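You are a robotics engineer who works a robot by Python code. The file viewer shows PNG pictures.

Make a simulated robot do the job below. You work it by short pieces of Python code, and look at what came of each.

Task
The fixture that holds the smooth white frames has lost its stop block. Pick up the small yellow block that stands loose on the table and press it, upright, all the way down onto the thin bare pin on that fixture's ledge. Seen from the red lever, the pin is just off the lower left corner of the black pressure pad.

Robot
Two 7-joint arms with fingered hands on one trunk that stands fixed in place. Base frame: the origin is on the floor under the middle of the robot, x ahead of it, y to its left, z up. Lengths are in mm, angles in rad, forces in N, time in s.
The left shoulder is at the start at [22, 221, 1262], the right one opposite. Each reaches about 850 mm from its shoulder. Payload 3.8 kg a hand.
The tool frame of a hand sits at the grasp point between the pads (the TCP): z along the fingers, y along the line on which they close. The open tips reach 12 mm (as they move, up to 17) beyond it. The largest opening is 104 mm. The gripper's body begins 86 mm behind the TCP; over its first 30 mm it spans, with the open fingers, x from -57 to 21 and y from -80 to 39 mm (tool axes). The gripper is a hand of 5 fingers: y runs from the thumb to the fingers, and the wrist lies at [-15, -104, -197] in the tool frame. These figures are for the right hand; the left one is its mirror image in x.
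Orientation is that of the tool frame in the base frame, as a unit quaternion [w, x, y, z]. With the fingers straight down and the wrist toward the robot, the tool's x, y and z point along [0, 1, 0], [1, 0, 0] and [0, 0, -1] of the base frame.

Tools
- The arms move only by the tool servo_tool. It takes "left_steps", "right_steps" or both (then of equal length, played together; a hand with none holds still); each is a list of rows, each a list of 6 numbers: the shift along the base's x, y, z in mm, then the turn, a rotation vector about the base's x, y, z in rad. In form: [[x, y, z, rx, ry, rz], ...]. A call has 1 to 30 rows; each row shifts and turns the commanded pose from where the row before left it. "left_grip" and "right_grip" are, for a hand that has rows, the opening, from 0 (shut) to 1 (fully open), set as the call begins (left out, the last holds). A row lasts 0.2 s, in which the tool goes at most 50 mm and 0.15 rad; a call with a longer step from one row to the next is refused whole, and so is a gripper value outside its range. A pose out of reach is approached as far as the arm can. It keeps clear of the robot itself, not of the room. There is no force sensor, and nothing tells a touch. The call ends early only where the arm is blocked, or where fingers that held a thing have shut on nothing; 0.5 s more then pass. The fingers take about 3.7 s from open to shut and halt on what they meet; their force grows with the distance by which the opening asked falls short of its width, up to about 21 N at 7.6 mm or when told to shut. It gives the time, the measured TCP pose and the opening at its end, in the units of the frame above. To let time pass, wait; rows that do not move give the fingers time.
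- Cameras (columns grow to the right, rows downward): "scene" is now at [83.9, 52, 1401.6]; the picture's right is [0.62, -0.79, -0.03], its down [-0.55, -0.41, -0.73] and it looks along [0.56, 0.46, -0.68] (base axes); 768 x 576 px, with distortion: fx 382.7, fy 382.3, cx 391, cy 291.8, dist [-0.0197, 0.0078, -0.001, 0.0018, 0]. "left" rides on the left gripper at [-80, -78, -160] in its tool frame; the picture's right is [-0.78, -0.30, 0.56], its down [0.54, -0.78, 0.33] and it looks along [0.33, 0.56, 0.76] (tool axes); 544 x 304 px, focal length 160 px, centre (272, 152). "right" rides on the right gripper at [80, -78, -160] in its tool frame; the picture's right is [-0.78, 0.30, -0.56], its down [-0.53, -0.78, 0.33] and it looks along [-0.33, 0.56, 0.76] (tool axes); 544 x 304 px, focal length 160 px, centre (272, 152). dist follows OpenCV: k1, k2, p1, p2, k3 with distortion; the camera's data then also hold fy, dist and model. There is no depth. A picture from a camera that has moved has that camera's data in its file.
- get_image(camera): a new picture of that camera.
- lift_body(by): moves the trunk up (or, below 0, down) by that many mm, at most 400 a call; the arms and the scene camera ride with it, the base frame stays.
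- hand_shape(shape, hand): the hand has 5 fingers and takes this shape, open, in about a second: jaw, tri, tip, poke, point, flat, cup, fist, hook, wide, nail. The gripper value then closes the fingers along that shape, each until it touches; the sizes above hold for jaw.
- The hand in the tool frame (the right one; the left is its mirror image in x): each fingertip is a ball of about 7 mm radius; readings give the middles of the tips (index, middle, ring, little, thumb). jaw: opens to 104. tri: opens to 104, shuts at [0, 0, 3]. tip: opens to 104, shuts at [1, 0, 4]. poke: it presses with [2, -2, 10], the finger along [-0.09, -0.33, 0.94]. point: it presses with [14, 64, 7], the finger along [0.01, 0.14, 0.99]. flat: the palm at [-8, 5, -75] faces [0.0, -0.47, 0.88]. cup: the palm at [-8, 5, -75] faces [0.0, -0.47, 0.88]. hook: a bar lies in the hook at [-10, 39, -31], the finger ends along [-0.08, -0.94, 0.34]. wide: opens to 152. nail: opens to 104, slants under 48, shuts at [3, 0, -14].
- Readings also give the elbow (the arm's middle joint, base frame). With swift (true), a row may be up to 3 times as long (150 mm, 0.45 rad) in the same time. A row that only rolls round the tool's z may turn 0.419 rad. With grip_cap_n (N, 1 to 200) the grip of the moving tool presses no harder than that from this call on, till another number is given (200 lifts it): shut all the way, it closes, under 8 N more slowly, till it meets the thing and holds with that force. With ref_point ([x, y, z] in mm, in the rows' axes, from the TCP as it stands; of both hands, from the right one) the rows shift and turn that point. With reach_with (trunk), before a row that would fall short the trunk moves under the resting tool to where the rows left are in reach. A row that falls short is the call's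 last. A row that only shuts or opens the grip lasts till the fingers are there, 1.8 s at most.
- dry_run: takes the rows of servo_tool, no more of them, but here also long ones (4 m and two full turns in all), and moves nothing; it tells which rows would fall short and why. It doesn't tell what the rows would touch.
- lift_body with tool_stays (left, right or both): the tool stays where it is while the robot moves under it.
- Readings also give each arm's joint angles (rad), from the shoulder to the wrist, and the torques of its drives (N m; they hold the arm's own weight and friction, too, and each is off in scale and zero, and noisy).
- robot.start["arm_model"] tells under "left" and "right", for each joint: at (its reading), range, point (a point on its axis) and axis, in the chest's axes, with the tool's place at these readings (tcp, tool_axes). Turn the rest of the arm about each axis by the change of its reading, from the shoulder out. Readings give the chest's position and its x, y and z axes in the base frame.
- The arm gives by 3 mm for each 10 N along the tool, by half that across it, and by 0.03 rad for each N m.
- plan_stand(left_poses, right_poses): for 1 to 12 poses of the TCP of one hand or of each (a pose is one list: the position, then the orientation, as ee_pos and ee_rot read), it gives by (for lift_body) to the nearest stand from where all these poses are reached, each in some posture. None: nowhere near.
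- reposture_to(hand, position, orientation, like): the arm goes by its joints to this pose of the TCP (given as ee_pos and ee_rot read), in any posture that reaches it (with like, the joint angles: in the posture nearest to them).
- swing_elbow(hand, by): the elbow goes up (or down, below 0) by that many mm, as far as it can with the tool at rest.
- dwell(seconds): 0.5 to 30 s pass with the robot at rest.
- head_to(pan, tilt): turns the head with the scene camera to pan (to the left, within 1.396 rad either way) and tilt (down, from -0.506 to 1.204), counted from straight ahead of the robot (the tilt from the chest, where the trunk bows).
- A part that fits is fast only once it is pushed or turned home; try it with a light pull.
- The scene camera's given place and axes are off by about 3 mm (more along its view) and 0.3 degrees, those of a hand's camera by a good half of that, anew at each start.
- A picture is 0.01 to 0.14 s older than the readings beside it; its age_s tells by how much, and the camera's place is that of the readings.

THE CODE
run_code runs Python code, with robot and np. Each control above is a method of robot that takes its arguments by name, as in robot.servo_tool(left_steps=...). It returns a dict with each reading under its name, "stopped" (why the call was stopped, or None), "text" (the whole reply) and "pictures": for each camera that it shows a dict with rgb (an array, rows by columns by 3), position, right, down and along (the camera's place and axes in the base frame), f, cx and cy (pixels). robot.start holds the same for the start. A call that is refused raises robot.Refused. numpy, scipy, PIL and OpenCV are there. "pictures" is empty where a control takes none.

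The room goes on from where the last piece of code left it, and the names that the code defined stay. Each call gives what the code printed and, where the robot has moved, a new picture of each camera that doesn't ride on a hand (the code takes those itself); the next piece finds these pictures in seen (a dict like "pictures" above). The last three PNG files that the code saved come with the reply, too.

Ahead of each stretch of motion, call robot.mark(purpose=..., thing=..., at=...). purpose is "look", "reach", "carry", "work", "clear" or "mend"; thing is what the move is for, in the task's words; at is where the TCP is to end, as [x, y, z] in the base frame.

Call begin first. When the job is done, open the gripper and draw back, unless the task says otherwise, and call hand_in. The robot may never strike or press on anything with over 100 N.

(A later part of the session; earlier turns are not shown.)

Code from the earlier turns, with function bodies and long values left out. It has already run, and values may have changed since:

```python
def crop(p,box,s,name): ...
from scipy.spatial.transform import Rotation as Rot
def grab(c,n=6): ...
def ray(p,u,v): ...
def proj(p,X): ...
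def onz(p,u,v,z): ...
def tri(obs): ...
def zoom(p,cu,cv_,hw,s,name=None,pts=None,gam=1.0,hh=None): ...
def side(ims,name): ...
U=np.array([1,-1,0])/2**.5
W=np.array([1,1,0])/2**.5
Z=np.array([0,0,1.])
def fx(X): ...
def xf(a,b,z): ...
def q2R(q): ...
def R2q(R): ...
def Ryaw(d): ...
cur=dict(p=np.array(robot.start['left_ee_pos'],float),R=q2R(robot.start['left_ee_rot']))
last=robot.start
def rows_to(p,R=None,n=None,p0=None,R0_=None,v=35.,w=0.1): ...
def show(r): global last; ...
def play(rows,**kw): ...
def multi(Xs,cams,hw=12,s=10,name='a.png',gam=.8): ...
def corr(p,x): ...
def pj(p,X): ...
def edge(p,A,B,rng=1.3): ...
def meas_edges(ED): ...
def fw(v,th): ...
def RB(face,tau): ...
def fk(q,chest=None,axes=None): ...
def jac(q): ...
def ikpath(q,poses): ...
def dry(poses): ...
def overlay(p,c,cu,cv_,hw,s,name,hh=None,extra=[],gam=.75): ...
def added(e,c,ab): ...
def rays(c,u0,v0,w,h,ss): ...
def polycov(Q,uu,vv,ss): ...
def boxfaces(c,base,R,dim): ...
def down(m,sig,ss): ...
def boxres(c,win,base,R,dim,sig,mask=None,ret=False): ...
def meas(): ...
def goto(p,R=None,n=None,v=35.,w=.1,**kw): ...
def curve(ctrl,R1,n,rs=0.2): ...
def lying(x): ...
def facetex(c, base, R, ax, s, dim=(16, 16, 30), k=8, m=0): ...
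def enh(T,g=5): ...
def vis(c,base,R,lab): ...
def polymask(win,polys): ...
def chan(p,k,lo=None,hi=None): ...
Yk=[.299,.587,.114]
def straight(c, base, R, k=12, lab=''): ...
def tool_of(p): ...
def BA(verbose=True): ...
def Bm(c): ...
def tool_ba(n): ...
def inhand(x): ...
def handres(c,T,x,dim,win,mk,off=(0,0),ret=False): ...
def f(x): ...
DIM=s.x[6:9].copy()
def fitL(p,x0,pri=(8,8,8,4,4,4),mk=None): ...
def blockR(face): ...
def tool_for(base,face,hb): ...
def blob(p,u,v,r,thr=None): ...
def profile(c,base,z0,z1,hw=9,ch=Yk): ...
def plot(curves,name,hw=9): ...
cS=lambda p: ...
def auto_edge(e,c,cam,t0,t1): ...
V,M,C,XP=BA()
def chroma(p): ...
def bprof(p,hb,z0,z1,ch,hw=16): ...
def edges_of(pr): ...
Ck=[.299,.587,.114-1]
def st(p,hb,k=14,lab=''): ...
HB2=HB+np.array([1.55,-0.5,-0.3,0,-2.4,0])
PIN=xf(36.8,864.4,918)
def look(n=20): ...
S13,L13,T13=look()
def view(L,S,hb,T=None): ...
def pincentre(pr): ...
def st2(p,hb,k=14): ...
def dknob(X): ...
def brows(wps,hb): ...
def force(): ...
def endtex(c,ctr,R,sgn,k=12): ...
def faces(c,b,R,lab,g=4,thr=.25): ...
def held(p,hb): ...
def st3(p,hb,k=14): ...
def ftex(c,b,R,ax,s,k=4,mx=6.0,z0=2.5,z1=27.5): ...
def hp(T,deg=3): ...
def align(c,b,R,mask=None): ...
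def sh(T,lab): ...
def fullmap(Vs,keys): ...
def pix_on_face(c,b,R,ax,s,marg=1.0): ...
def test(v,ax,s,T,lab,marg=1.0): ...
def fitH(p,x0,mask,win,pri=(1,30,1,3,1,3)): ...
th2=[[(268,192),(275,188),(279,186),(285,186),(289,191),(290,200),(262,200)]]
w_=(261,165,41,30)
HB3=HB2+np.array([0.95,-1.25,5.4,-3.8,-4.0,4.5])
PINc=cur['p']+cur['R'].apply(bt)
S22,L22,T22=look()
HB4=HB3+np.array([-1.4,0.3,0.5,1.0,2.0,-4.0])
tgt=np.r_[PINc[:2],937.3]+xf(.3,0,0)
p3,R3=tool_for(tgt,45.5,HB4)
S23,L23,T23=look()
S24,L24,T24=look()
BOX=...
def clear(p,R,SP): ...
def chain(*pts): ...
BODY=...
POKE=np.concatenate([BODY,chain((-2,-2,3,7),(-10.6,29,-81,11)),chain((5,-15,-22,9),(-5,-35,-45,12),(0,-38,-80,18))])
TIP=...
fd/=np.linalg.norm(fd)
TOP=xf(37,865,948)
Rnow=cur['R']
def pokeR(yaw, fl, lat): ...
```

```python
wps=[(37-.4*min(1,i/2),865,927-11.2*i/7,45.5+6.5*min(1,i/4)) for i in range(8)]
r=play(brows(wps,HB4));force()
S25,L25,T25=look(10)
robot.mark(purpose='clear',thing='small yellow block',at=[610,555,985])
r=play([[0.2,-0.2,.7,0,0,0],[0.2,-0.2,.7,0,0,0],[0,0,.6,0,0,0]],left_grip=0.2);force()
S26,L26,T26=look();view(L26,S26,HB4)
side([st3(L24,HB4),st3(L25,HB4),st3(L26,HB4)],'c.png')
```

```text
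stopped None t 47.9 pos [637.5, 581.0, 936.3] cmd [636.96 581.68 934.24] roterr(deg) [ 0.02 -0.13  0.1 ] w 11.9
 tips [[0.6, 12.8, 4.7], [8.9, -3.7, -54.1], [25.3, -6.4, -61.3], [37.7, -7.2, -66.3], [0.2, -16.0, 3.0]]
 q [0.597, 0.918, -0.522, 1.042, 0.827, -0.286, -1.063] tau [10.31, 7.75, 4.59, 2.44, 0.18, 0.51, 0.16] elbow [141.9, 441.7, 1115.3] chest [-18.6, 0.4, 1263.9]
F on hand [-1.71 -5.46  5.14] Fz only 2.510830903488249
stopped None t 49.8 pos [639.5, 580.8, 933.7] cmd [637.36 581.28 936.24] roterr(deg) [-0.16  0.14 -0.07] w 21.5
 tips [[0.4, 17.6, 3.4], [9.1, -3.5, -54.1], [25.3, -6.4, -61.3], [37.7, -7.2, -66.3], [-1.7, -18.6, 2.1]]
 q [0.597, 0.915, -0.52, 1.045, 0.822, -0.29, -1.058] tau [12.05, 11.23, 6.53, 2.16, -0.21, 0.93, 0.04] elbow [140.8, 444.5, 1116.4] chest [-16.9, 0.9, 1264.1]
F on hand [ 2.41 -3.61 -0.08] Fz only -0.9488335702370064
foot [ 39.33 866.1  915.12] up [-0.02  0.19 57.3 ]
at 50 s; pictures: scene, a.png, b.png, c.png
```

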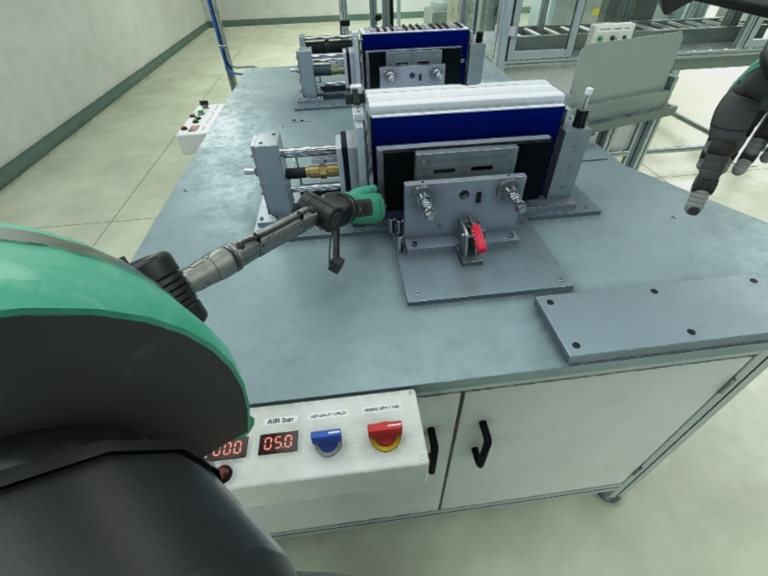

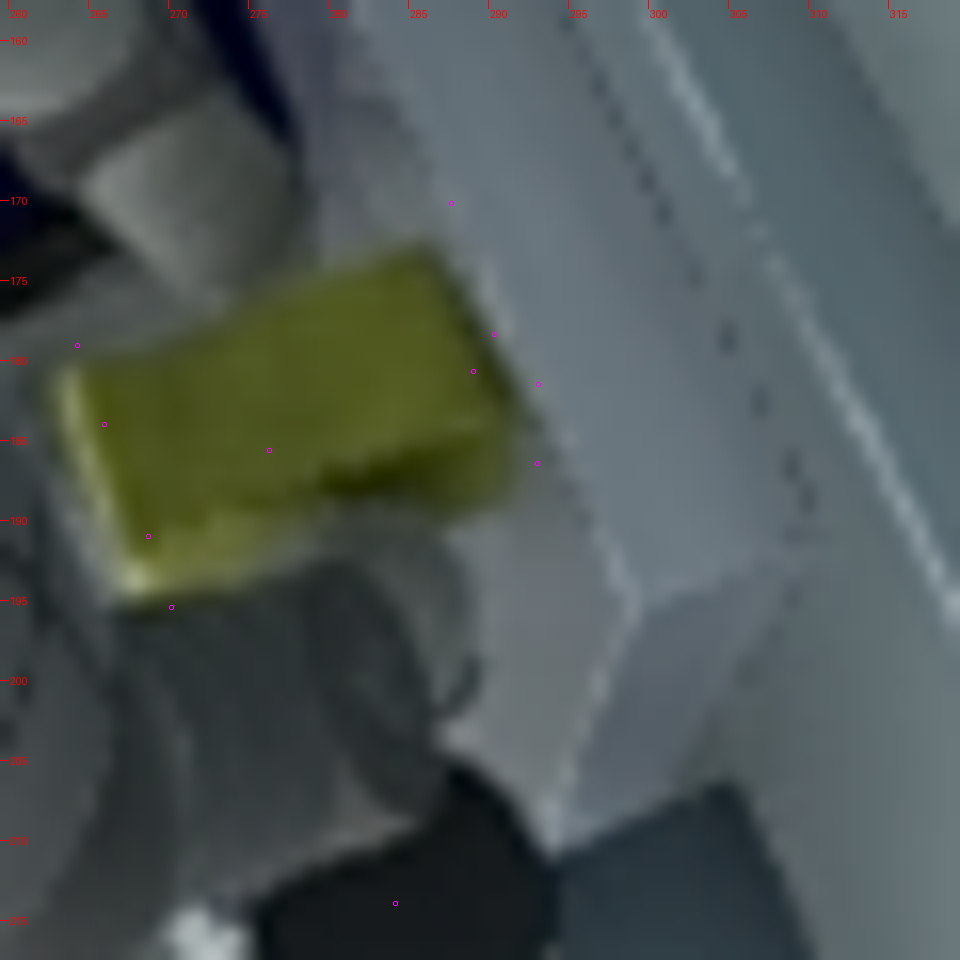

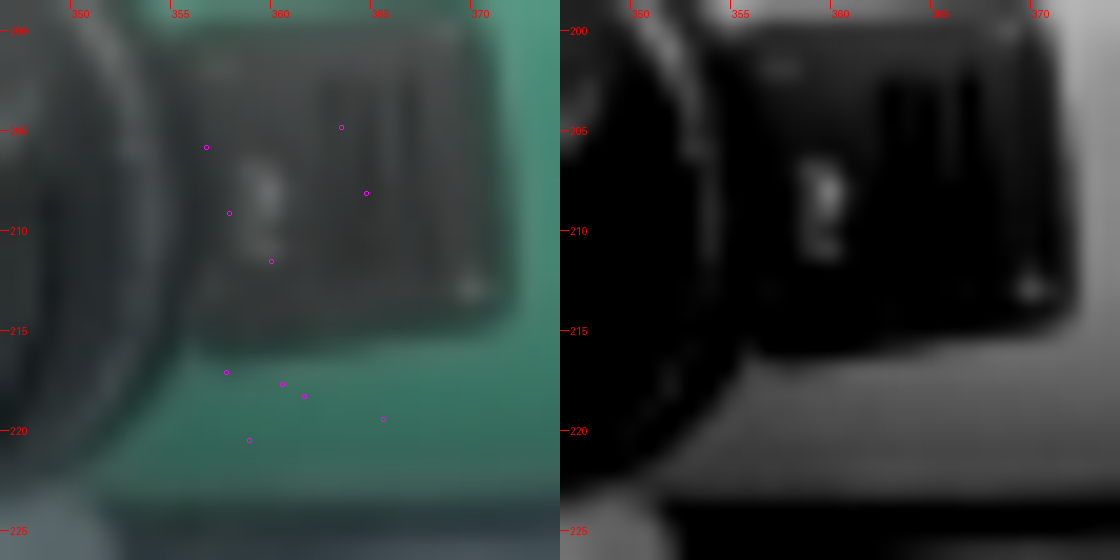

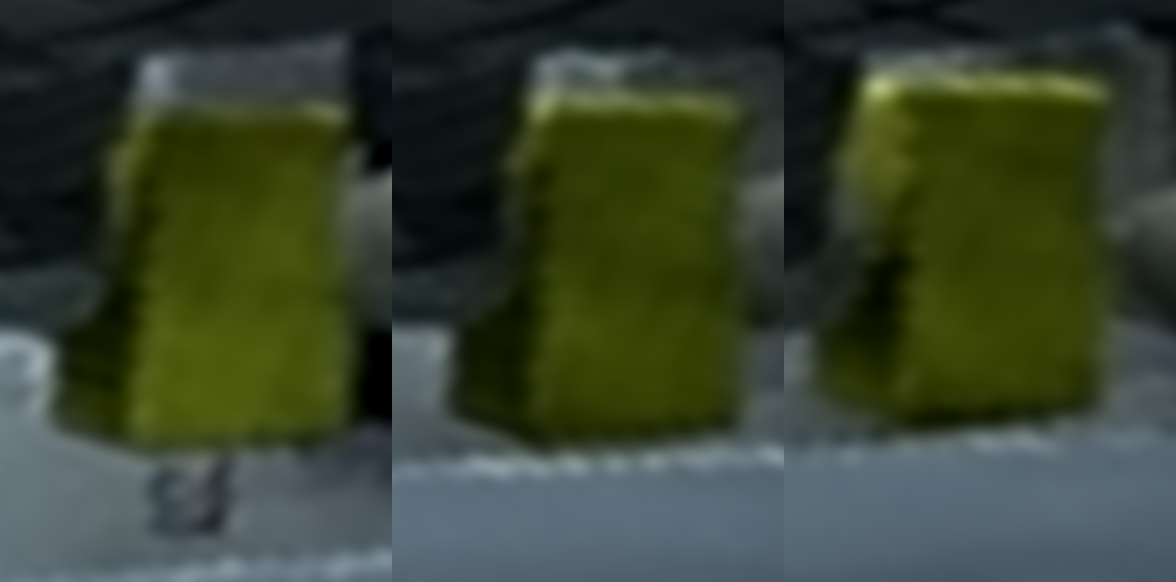

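```python
Rk=pokeR(25,13,0);pk=TOP+7*Z-Rk.apply([-2,-2,3]);print(fx(pk))
f52=blockR(52)[:,1]
stand=pk-42*W+22*Z
first=[list(np.r_[-d*f52+h*Z,0,0,0]) for d,h in ((4,1),(8,3),(12,6))]
p0=cur['p']+np.sum(first,0)[:3]
rows=first+rows_to(stand,Rk,p0=p0,w=.14)
BOX.append((27,47,855,875,918,948))
p,R=cur['p'],cur['R']
for x in rows:
    p=p+x[:3];R=Rot.from_rotvec(x[3:])*R;print(fx(p),clear(p,R,TIP))
BOX.pop()
t=robot.dry_run(left_steps=[[float(a) for a in x] for x in rows]+[[float(a) for a in pk-stand]+[0,0,0],[0,0,-30,0,0,0]])['text'];print(t)
```

```text
[ 34.9  865.94 958.42]
[ 40.14 857.74 937.24] (-3.4, 13, [0.0, -17.0, 3.0, 7.5])
[ 41.12 849.8  940.24] (-2.0, 13, [0.0, -17.0, 3.0, 7.5])
[ 42.58 837.89 946.24] (8.9, 12, [-4.6, 32.0, -33.0, 9.0])
[ 42.29 837.36 947.51] (9.6, 13, [0.0, 17.0, 4.0, 7.0])
[ 41.89 836.62 949.33] (9.4, 13, [0.0, 17.0, 4.0, 7.0])
[ 41.38 835.7  951.59] (9.4, 13, [0.0, 17.0, 4.0, 7.0])
[ 40.79 834.63 954.21] (10.1, 13, [0.0, 17.0, 4.0, 7.0])
[ 40.14 833.45 957.1 ] (11.7, 13, [0.0, 17.0, 4.0, 7.0])
[ 39.45 832.2  960.17] (14.0, 13, [0.0, 17.0, 4.0, 7.0])
[ 38.74 830.91 963.33] (16.8, 4, [-1.0, 23.0, -8.0, 8.0])
[ 38.03 829.62 966.49] (18.6, 4, [-1.9, 25.25, -14.25, 8.25])
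[ 37.34 828.37 969.56] (20.8, 4, [-1.9, 25.25, -14.25, 8.25])
[ 36.69 827.19 972.45] (23.3, 4, [-2.8, 27.5, -20.5, 8.5])
[ 36.1  826.12 975.07] (26.0, 4, [-2.8, 27.5, -20.5, 8.5])
[ 35.6  825.2  977.33] (28.5, 4, [-1.0, 23.0, -8.0, 8.0])
[ 35.19 824.46 979.15] (30.4, 4, [-1.0, 23.0, -8.0, 8.0])
[ 34.9  823.94 980.42] (31.8, 4, [-1.0, 23.0, -8.0, 8.0])
every row is in reach
left fingertips at the last pose, as now bent (base frame): [[652.0, 594.0, 934.0], [604.0, 587.0, 971.0], [591.0, 599.0, 974.0], [583.0, 609.0, 977.0], [625.0, 579.0, 917.0]]
at 50 s; pictures: scene
```

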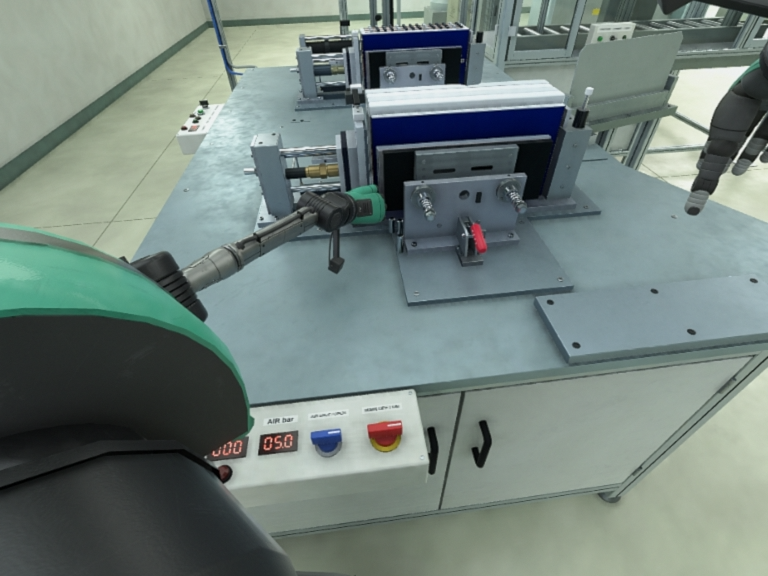

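```python
stand=pk-50*W+22*Z
first=[list(np.r_[-d*f52+h*Z-l*U,0,0,0]) for d,h,l in ((4,1,.8),(8,3,.7),(12,6,0))]
p0=cur['p']+np.sum(first,0)[:3]
rows=first+rows_to(stand,Rk,p0=p0,w=.14)
robot.mark(purpose='reach',thing='top of the small yellow block',at=[float(a) for a in pk])
r=play(rows)
r=robot.hand_shape(shape='poke',hand='left');show(r)
S27,L27,T27=look(24);c27=corr(L27,M['l']);crop(L27,(0,0,544,304),2,'a.png')
u,v=pj(c27,TOP);zoom(L27,u,v,30,14,'b.png',pts=np.concatenate(boxfaces(c27,PIN,blockR(50),DIM)),gam=.7)
zoom(S27,355,200,40,10,'c.png',gam=.8)
```

```text
stopped None t 53.7 pos [602.1, 553.1, 981.3] cmd [601.63 552.28 980.42] roterr(deg) [ 0.12  0.07 -0.27] w 20.2
 tips [[-0.1, 18.0, 4.9], [9.0, -2.7, -47.5], [25.5, -7.5, -56.0], [36.8, -8.0, -62.3], [0.1, -19.2, 3.3]]
 q [0.326, 0.475, 0.351, 1.412, 0.38, -0.637, 0.037] tau [10.06, 7.51, 2.82, 6.88, 0.01, 1.1, 0.13] elbow [120.1, 365.7, 1027.9] chest [-17.3, 1.2, 1264.1]
stopped None t 55.3 pos [602.4, 552.7, 981.6] cmd [601.63 552.28 980.42] roterr(deg) [ 0.13 -0.1  -0.18] w 0.2
 tips [[-2.0, 4.3, 3.6], [9.0, -3.6, -45.5], [24.6, -6.9, -52.1], [38.2, -8.6, -54.9], [-13.2, 0.8, -38.3]]
 q [0.326, 0.473, 0.353, 1.414, 0.379, -0.637, 0.038] tau [10.38, 7.92, 2.95, 7.2, -0.01, 1.04, 0.11] elbow [122.6, 359.7, 1024.3] chest [-17.4, 1.4, 1264.1]
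at 55 s; pictures: scene, a.png, b.png, c.png
```

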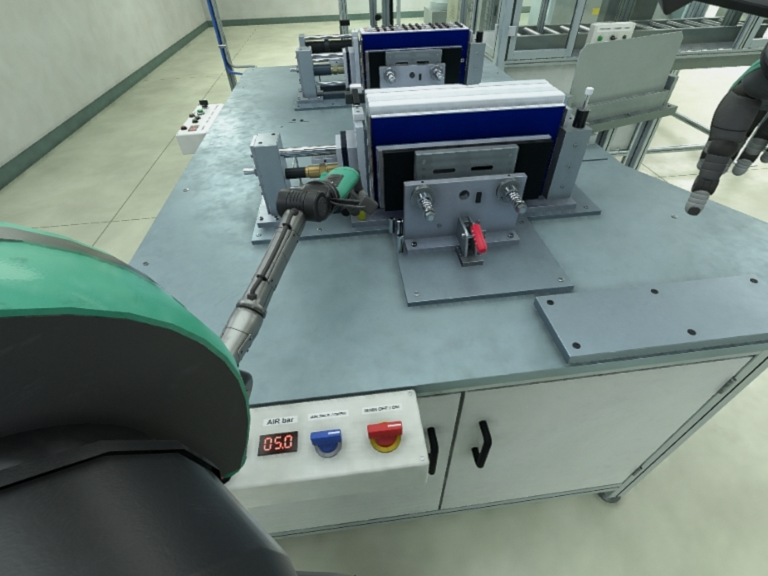

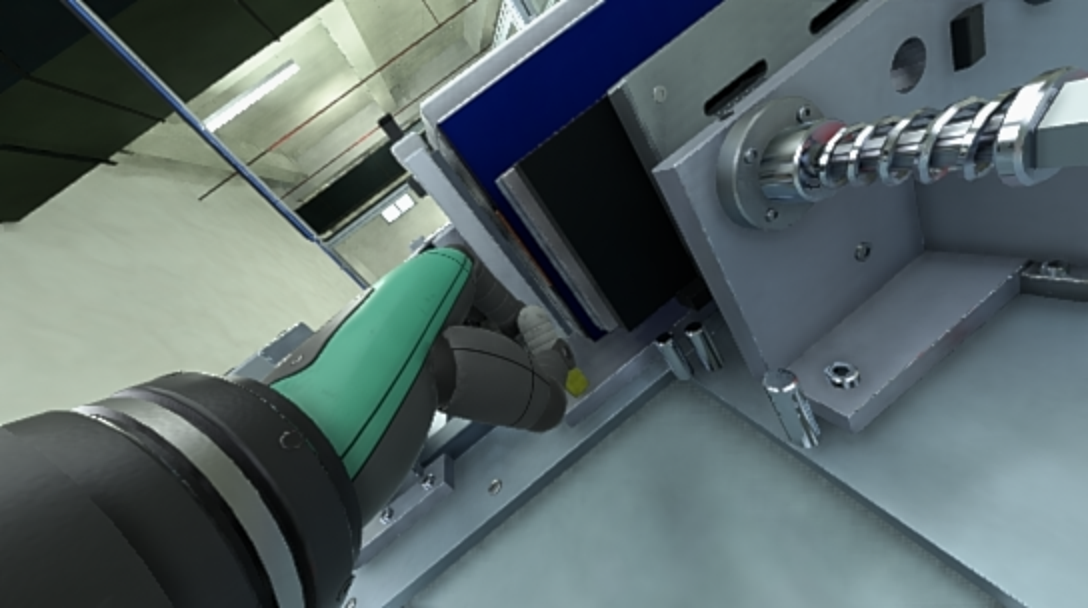

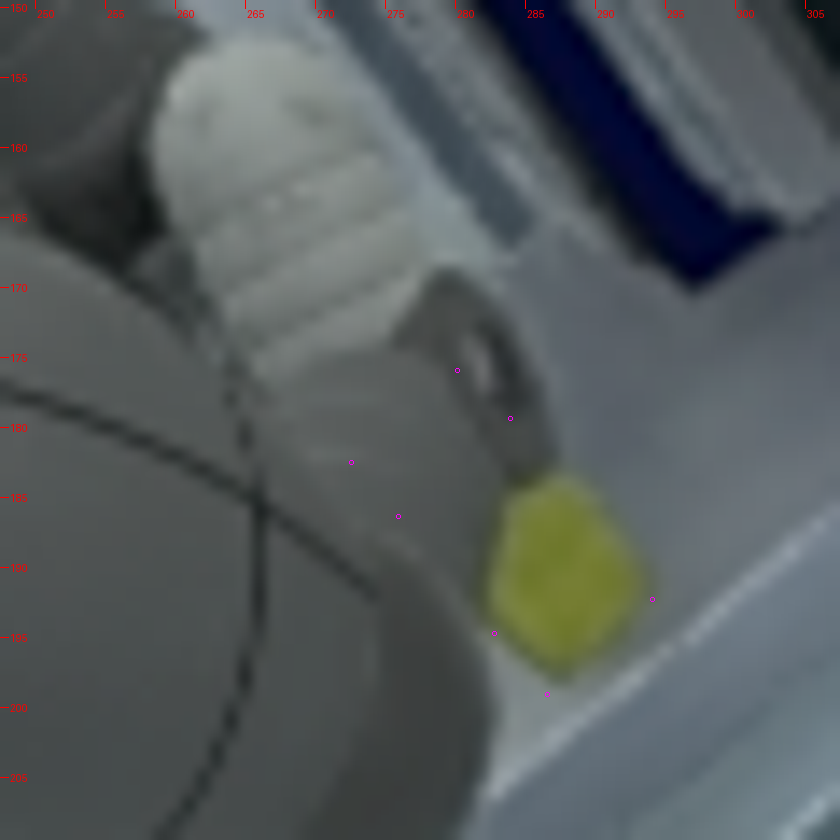

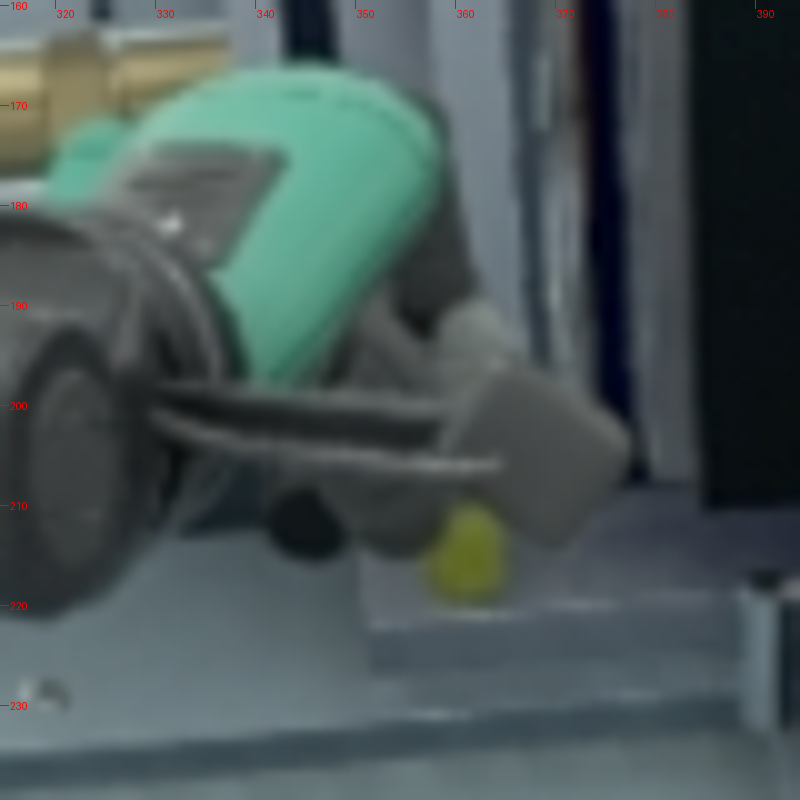

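```python
print('red switch',fx(tri([(C['S'],386,428),(C['L0'],455,196)])[0]),'blue',fx(tri([(C['S'],327,437),(C['L0'],448,244)])[0]),'elbow',fx(np.array(last['left_elbow'])))
tipc=np.array([-2.2,3.0,3.5])
pk=TOP+7*Z-Rk.apply(tipc)
r=play(rows_to(pk+7*Z-np.array([.5,.5,1]),Rk,n=6))
tau1=np.array(last['left_joint torques'])
S28,L28,T28=look();c28=corr(L28,M['l'])
def pokeview(L,S):
    c=corr(L,M['l']);T=tool_of(L);t=np.array(last['left_fingertips'][0]);X=T[0]+T[1].apply(t);Tm=meas();print('tip',fx(X),fx(Tm[0]+Tm[1].apply(t)),'elbow',fx(np.array(last['left_elbow'])))
    u,v=pj(c,TOP);zoom(L,u,v-5,50,9,'b.png',pts=np.concatenate(boxfaces(c,PIN,blockR(50),DIM)+[pj(c,X[None])]),gam=.7)
    zoom(S,355,200,40,10,'c.png',gam=.8,pts=np.concatenate(boxfaces(cS(S),PIN,blockR(50),DIM)+[pj(cS(S),X[None])]))
pokeview(L28,S28)
```

```text
red switch [ 36.71 344.27 910.85] blue [-43.3  342.84 908.61] elbow [-167.66  341.04 1024.3 ]
stopped None t 56.9 pos [633.1, 585.5, 961.1] cmd [632.35 585.39 962.16] roterr(deg) [ 0.16  0.01 -0.09] w 0.2
 tips [[-3.4, 0.2, 2.4], [8.9, -3.4, -46.9], [24.9, -7.4, -55.1], [36.9, -8.7, -61.6], [-6.1, -2.8, -40.8]]
 q [0.487, 0.552, 0.258, 1.103, 0.515, -0.499, -0.08] tau [12.19, 8.99, 2.66, 7.28, 0.07, 1.13, 0.08] elbow [153.4, 379.6, 1053.7] chest [-17.3, 1.3, 1264.1]
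tip [ 37.86 862.31 960.73] [ 37.49 861.69 959.47] elbow [-159.95  376.89 1053.7 ]
at 57 s; pictures: scene, b.png, c.png
```

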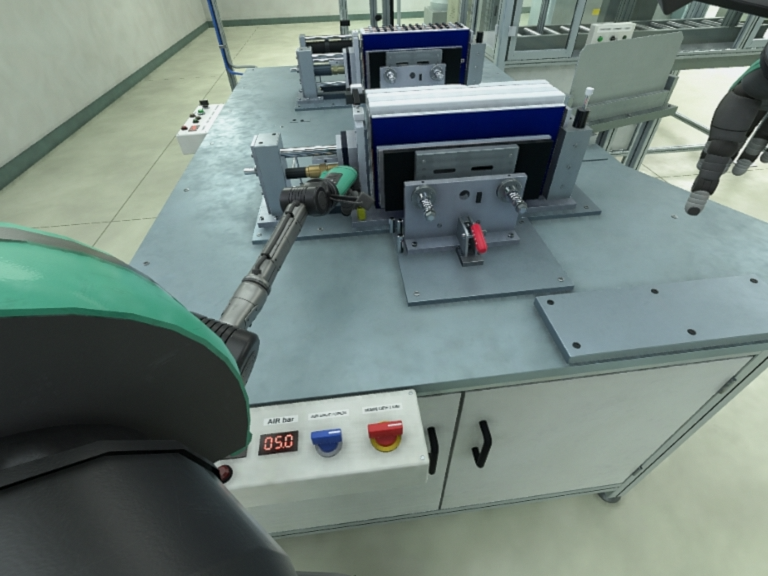

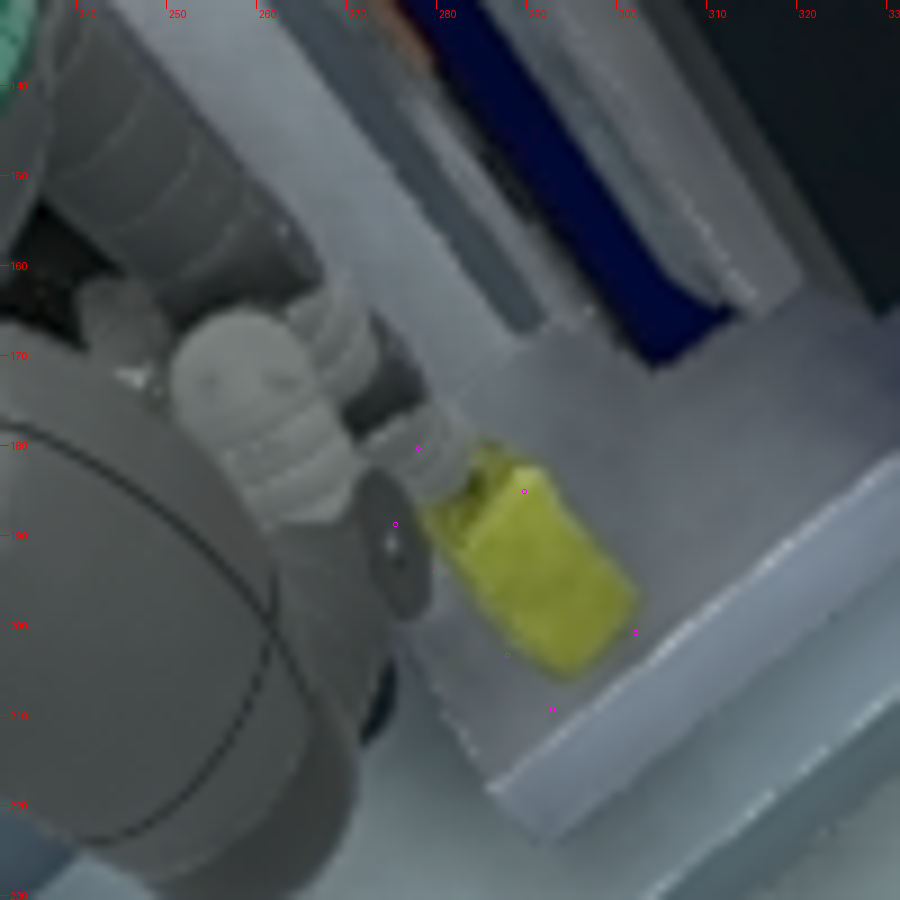

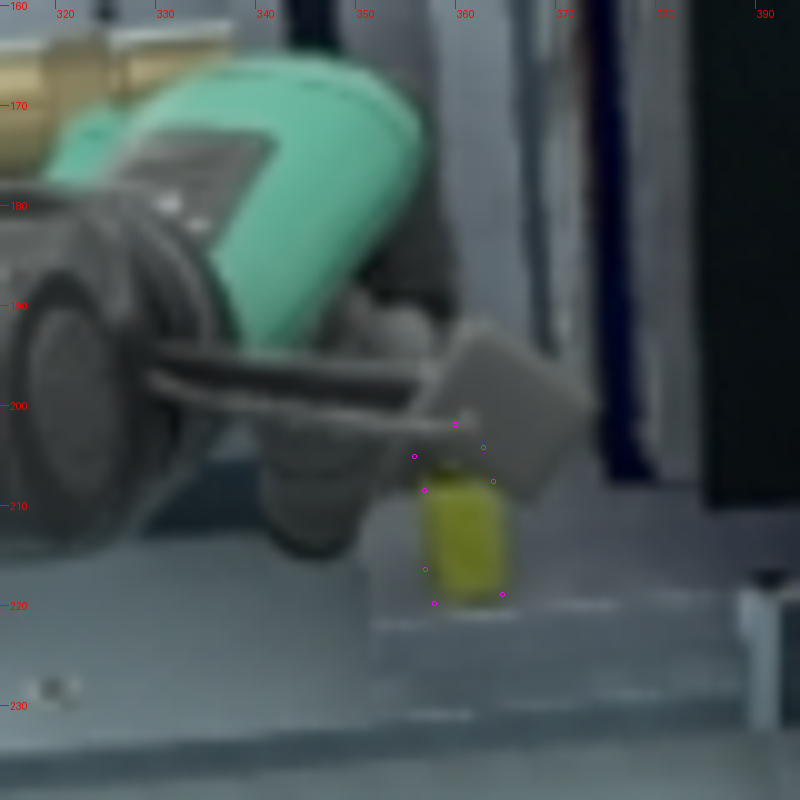

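```python
LC,e=tri([(C['S'],351.7,221.2),(C['L1'],292.7,83.2),(C['L6'],322.3,192),(C['L12'],319.3,196)]);print('ledge corner',fx(LC),e)
BC,e=tri([(C['S'],375.7,207.5),(C['L1'],301.7,54),(C['L6'],299.8,174.3)]);print('blue corner',fx(BC),e)
ex=np.array([LC,BC,xf(57,881,952.3),xf(90.9,840,945.5),XP['b'],XP['c'],XP['h'],XP['i'],TOP])
zoom(L28,290,200,60,8,'a.png',pts=pj(c28,ex),gam=.7,hh=70)
zoom(L28,272,152,272,2,'b.png',pts=pj(c28,ex),gam=.8,hh=152)
zoom(L27,290,200,60,8,'c.png',pts=pj(c27,ex),gam=.7,hh=70)
```

```text
ledge corner [ 14.83 852.87 916.26] [0.38, 0.53, 0.5, 0.36]
blue corner [ 74.56 900.16 919.95] [0.85, 0.96, 0.42]
at 57 s; pictures: a.png, b.png, c.png
```

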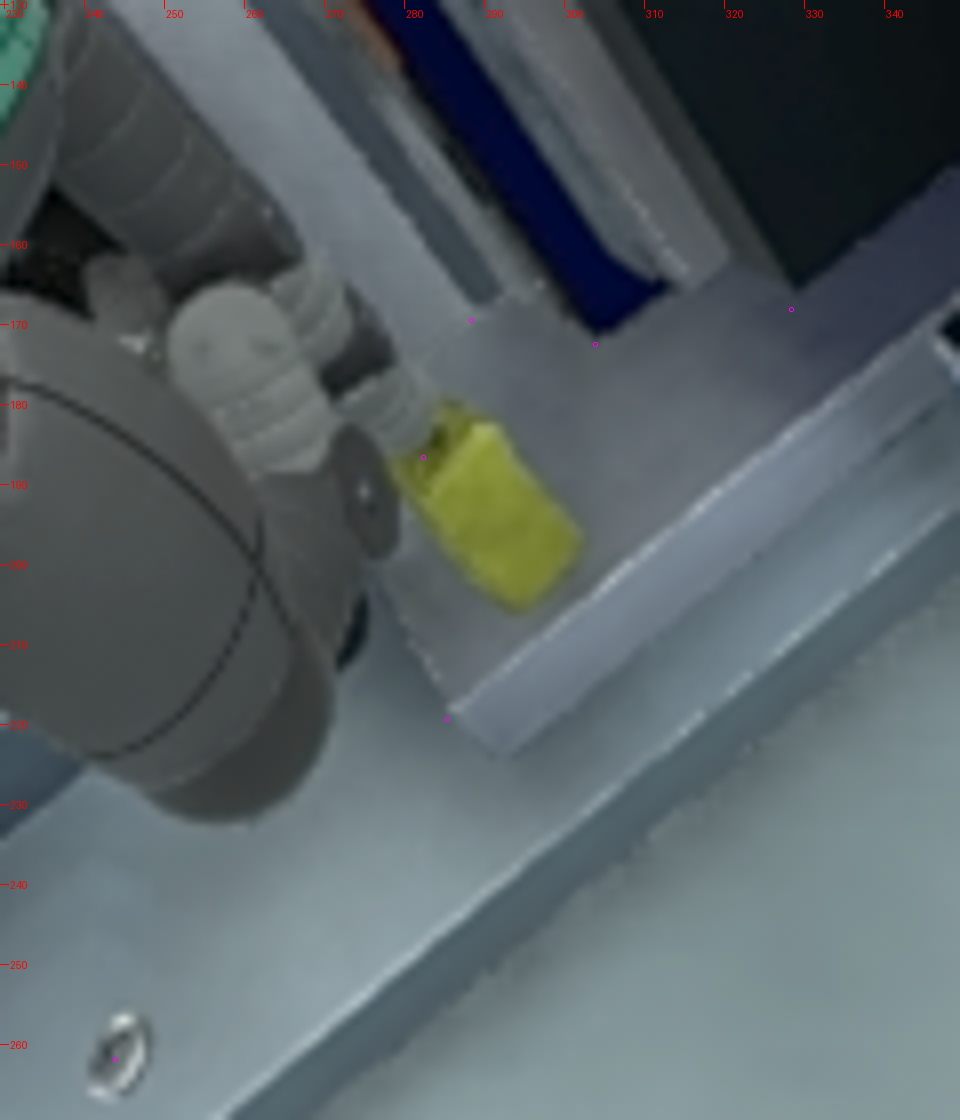

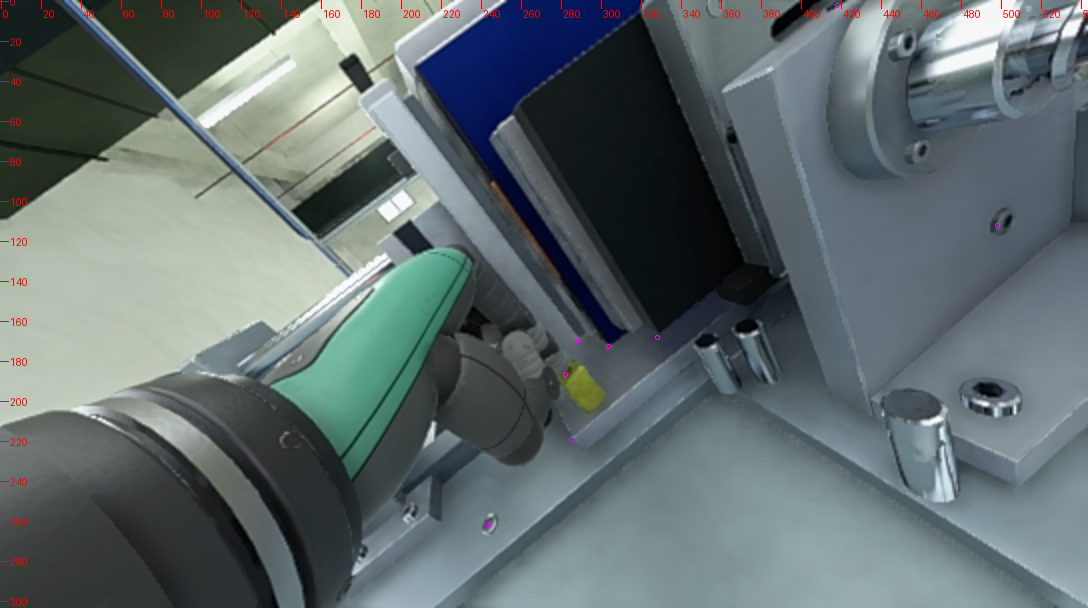

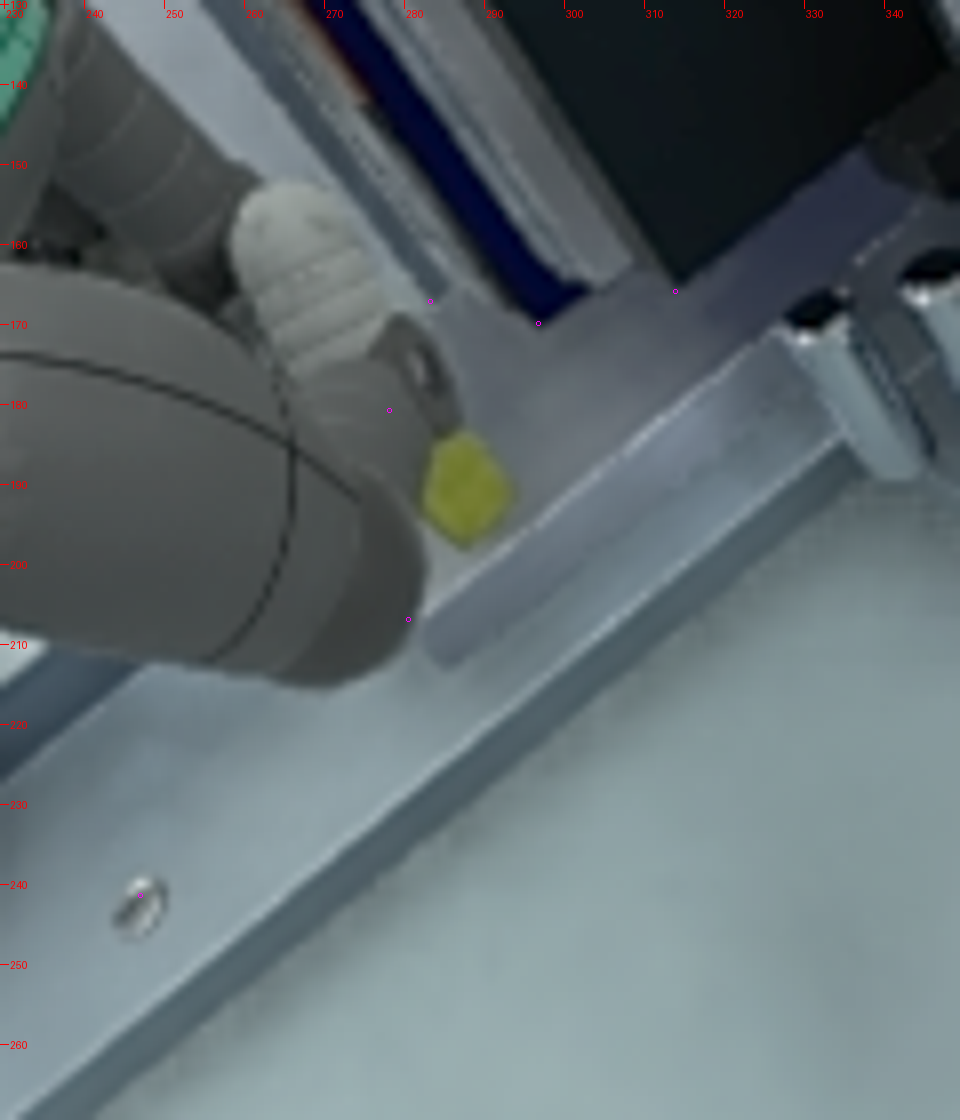

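```python
robot.mark(purpose='work',thing='small yellow block: press it home from above',at=[float(a) for a in pk+xf(2,4,0)])
tau0=tau1
d=xf(2,4,0)
r=play([list(np.r_[d*.6-1*Z,0,0,0]),list(np.r_[d*.4-1.5*Z,0,0,0])]+[[0,0,-2,0,0,0]]*7)
force()
S29,L29,T29=look();pokeview(L29,S29)
side([zoom(L28,292,196,22,13,gam=.8),zoom(L29,286,194,22,13,gam=.8)],'a.png')
```

```text
stopped None t 59.2 pos [637.1, 586.6, 953.9] cmd [636.59 586.8  945.66] roterr(deg) [ 0.41 -0.72 -0.11] w 0.2
 tips [[-1.5, 2.7, 3.9], [8.9, -3.4, -46.9], [24.9, -7.4, -55.1], [36.9, -8.7, -61.6], [-6.1, -2.8, -40.8]]
 q [0.504, 0.552, 0.239, 1.047, 0.541, -0.449, -0.106] tau [5.82, 5.22, 1.44, 2.48, -0.32, -0.68, -0.1] elbow [157.8, 381.4, 1057.1] chest [-20.5, -0.9, 1263.8]
F on hand [ 0.09 -0.58 10.06] Fz only 9.844679373831715
tip [ 38.16 869.57 952.81] [ 38.89 868.74 952.25] elbow [-158.11  381.27 1057.1 ]
at 59 s; pictures: scene, b.png, c.png, a.png
```

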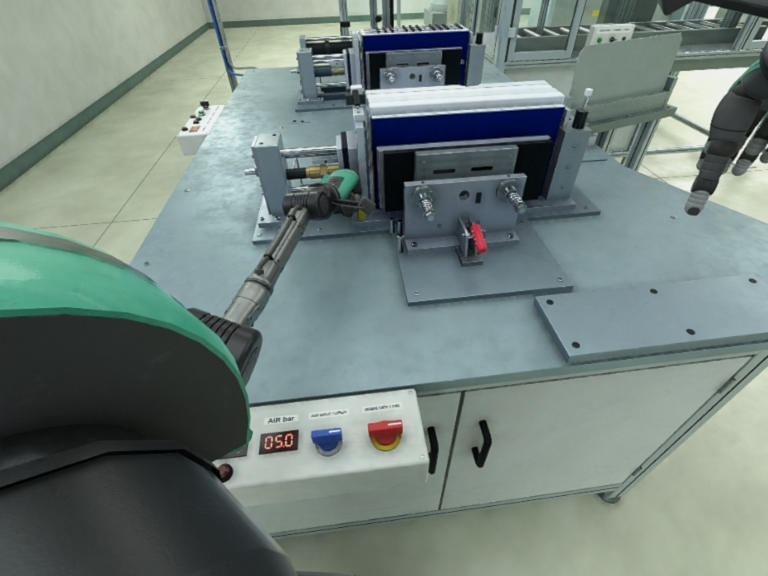

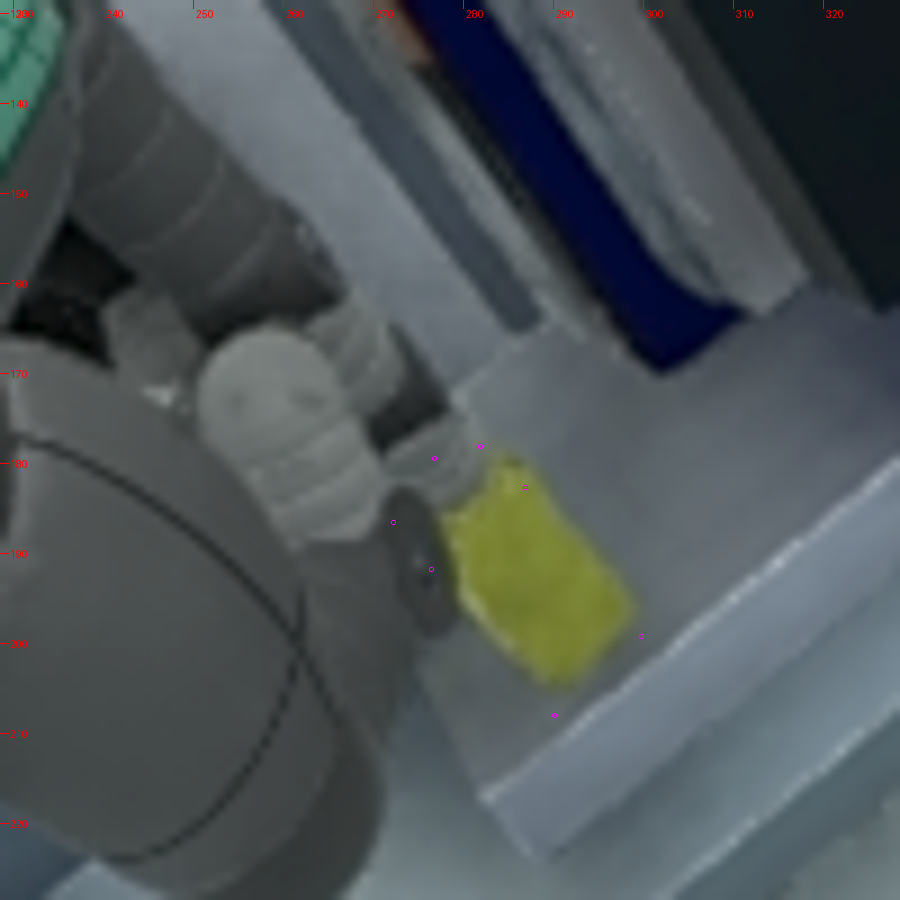

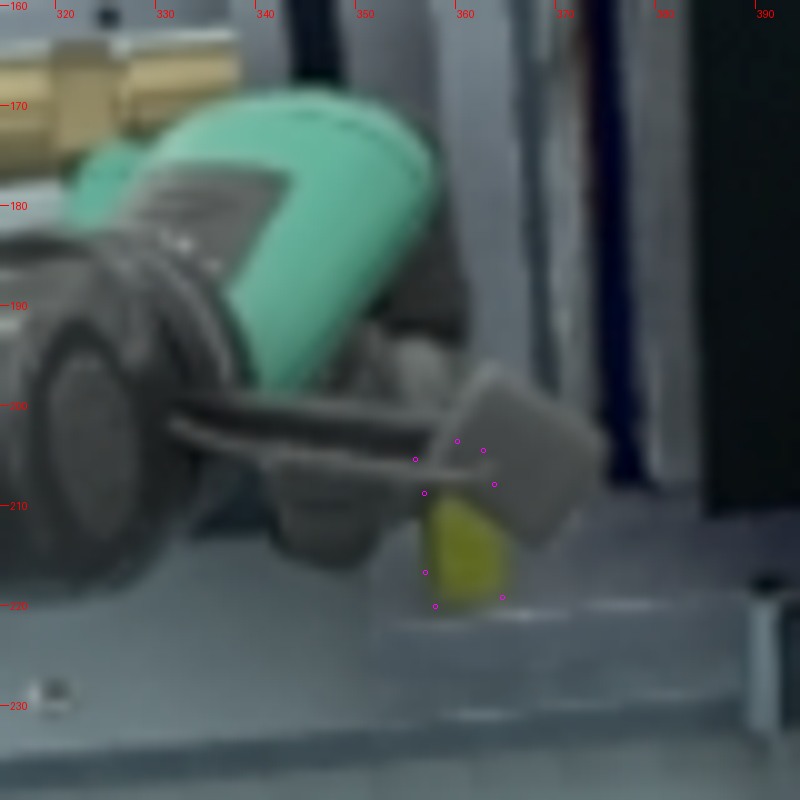

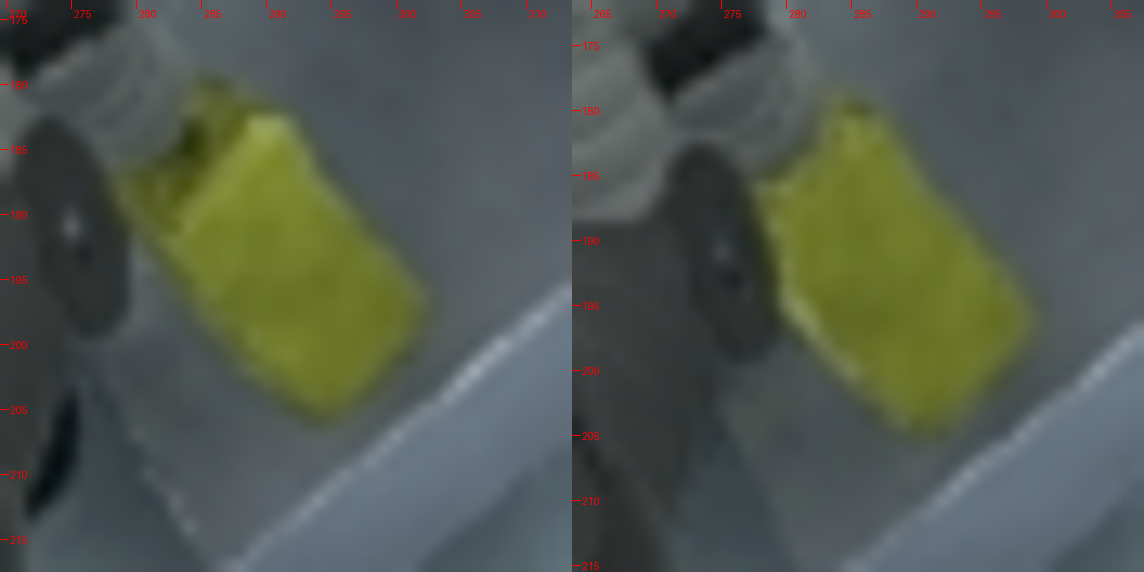

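```python
r=play([list(np.r_[xf(-.05,-.45,-2),0,0,0])]*6)
force()
S30,L30,T30=look();pokeview(L30,S30)
side([zoom(L29,286,194,22,13,gam=.8),zoom(L30,286,194,22,13,gam=.8)],'a.png')
```

```text
stopped None t 60.9 pos [635.3, 584.7, 954.2] cmd [634.47 585.1  933.66] roterr(deg) [ 0.87 -1.66  0.19] w 0.2
 tips [[-1.5, 3.1, 4.2], [10.1, -3.9, -47.1], [24.9, -7.4, -55.1], [36.9, -8.7, -61.6], [-6.1, -2.8, -40.8]]
 q [0.494, 0.548, 0.239, 1.045, 0.55, -0.415, -0.112] tau [-3.09, 0.1, -1.46, -3.81, -0.74, -3.45, -0.28] elbow [155.2, 378.0, 1053.8] chest [-20.4, -1.6, 1264.6]
F on hand [ 0.14  1.97 23.04] Fz only 23.809635008055007
tip [ 38.66 867.72 951.56] [ 39.14 866.63 952.6 ] elbow [-157.54  377.03 1053.8 ]
at 61 s; pictures: scene, b.png, c.png, a.png
```

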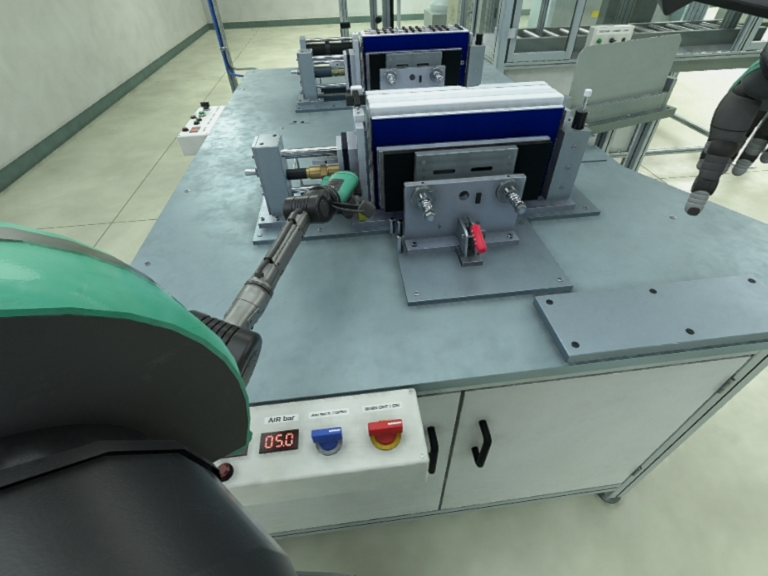

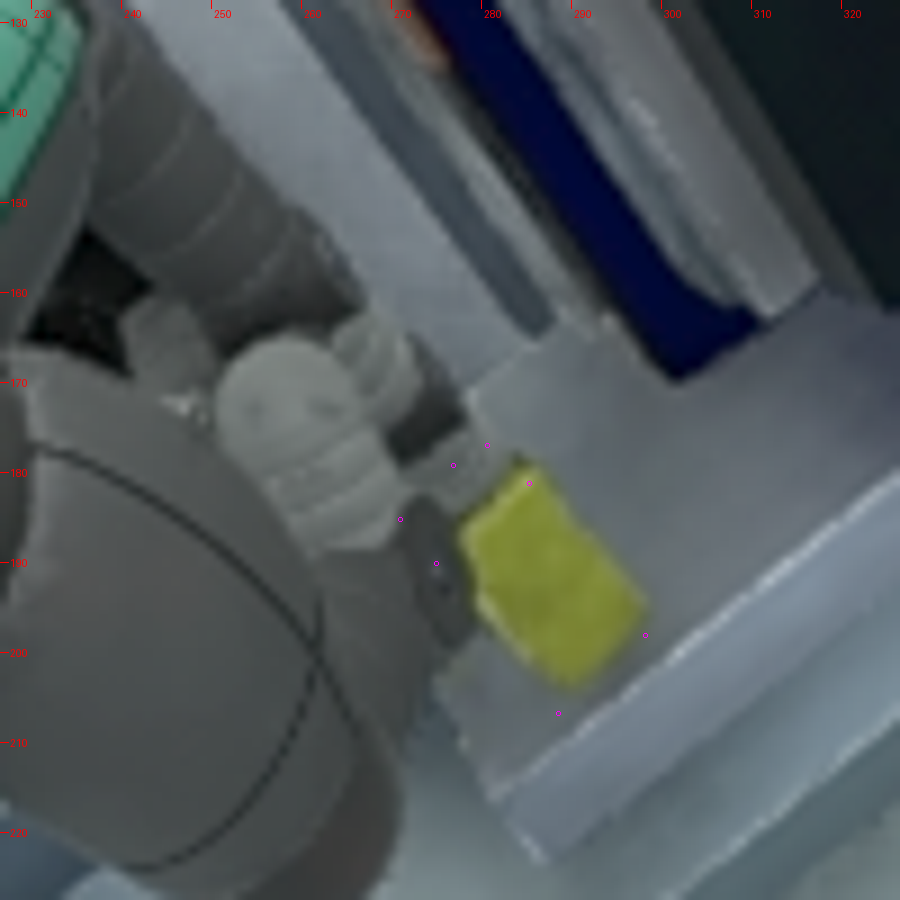

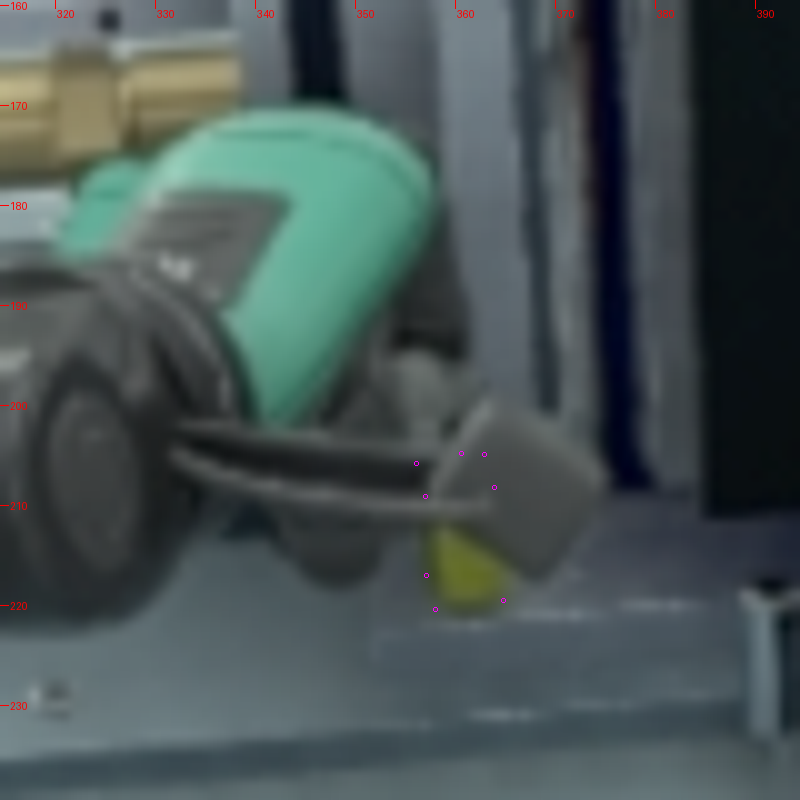

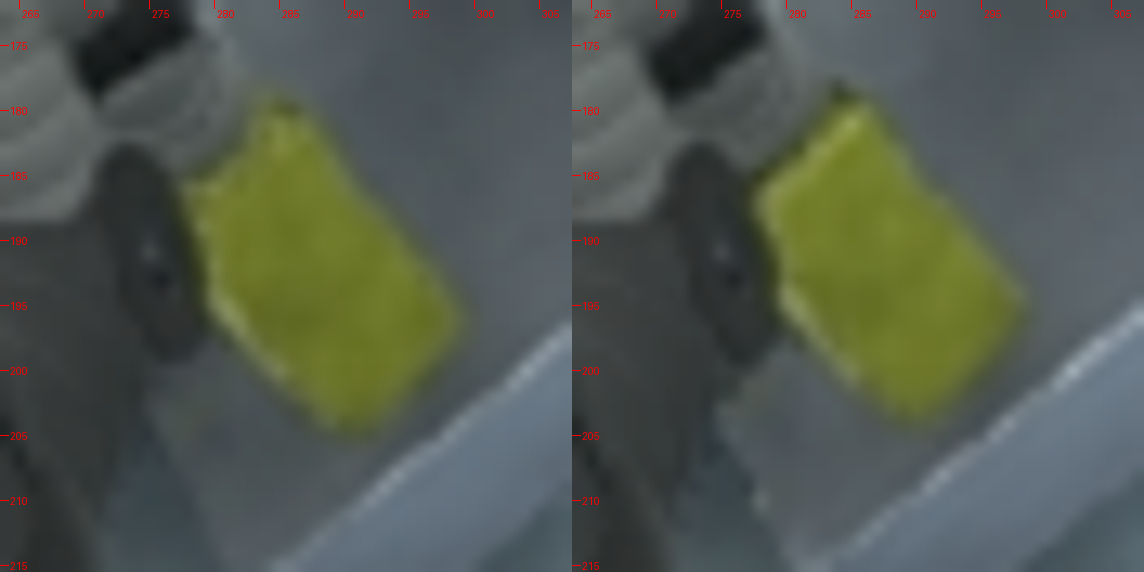

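```python
r=play([list(np.r_[xf(-.05,-.35,-2),0,0,0])]*5+[[0]*6])
force()
S31,L31,T31=look();pokeview(L31,S31)
side([zoom(L30,286,194,22,13,gam=.8),zoom(L31,286,194,22,13,gam=.8)],'a.png')
```

```text
stopped None t 62.6 pos [633.8, 583.0, 952.6] cmd [633.06 584.04 923.66] roterr(deg) [ 1.08 -2.67  0.24] w 0.2
 tips [[-1.4, 4.8, 3.8], [10.1, -3.9, -47.1], [24.9, -7.4, -55.1], [36.9, -8.7, -61.6], [-6.1, -2.8, -40.8]]
 q [0.485, 0.548, 0.236, 1.042, 0.569, -0.387, -0.12] tau [-9.53, -2.18, -3.07, -8.93, -0.83, -5.43, -0.44] elbow [154.7, 380.9, 1052.2] chest [-22.5, -5.1, 1264.1]
F on hand [ 1.81  4.89 31.65] Fz only 33.63230920411941
tip [ 39.98 867.24 954.14] [ 39.53 865.54 952.39] elbow [-159.95  378.73 1052.2 ]
at 63 s; pictures: scene, b.png, c.png, a.png
```

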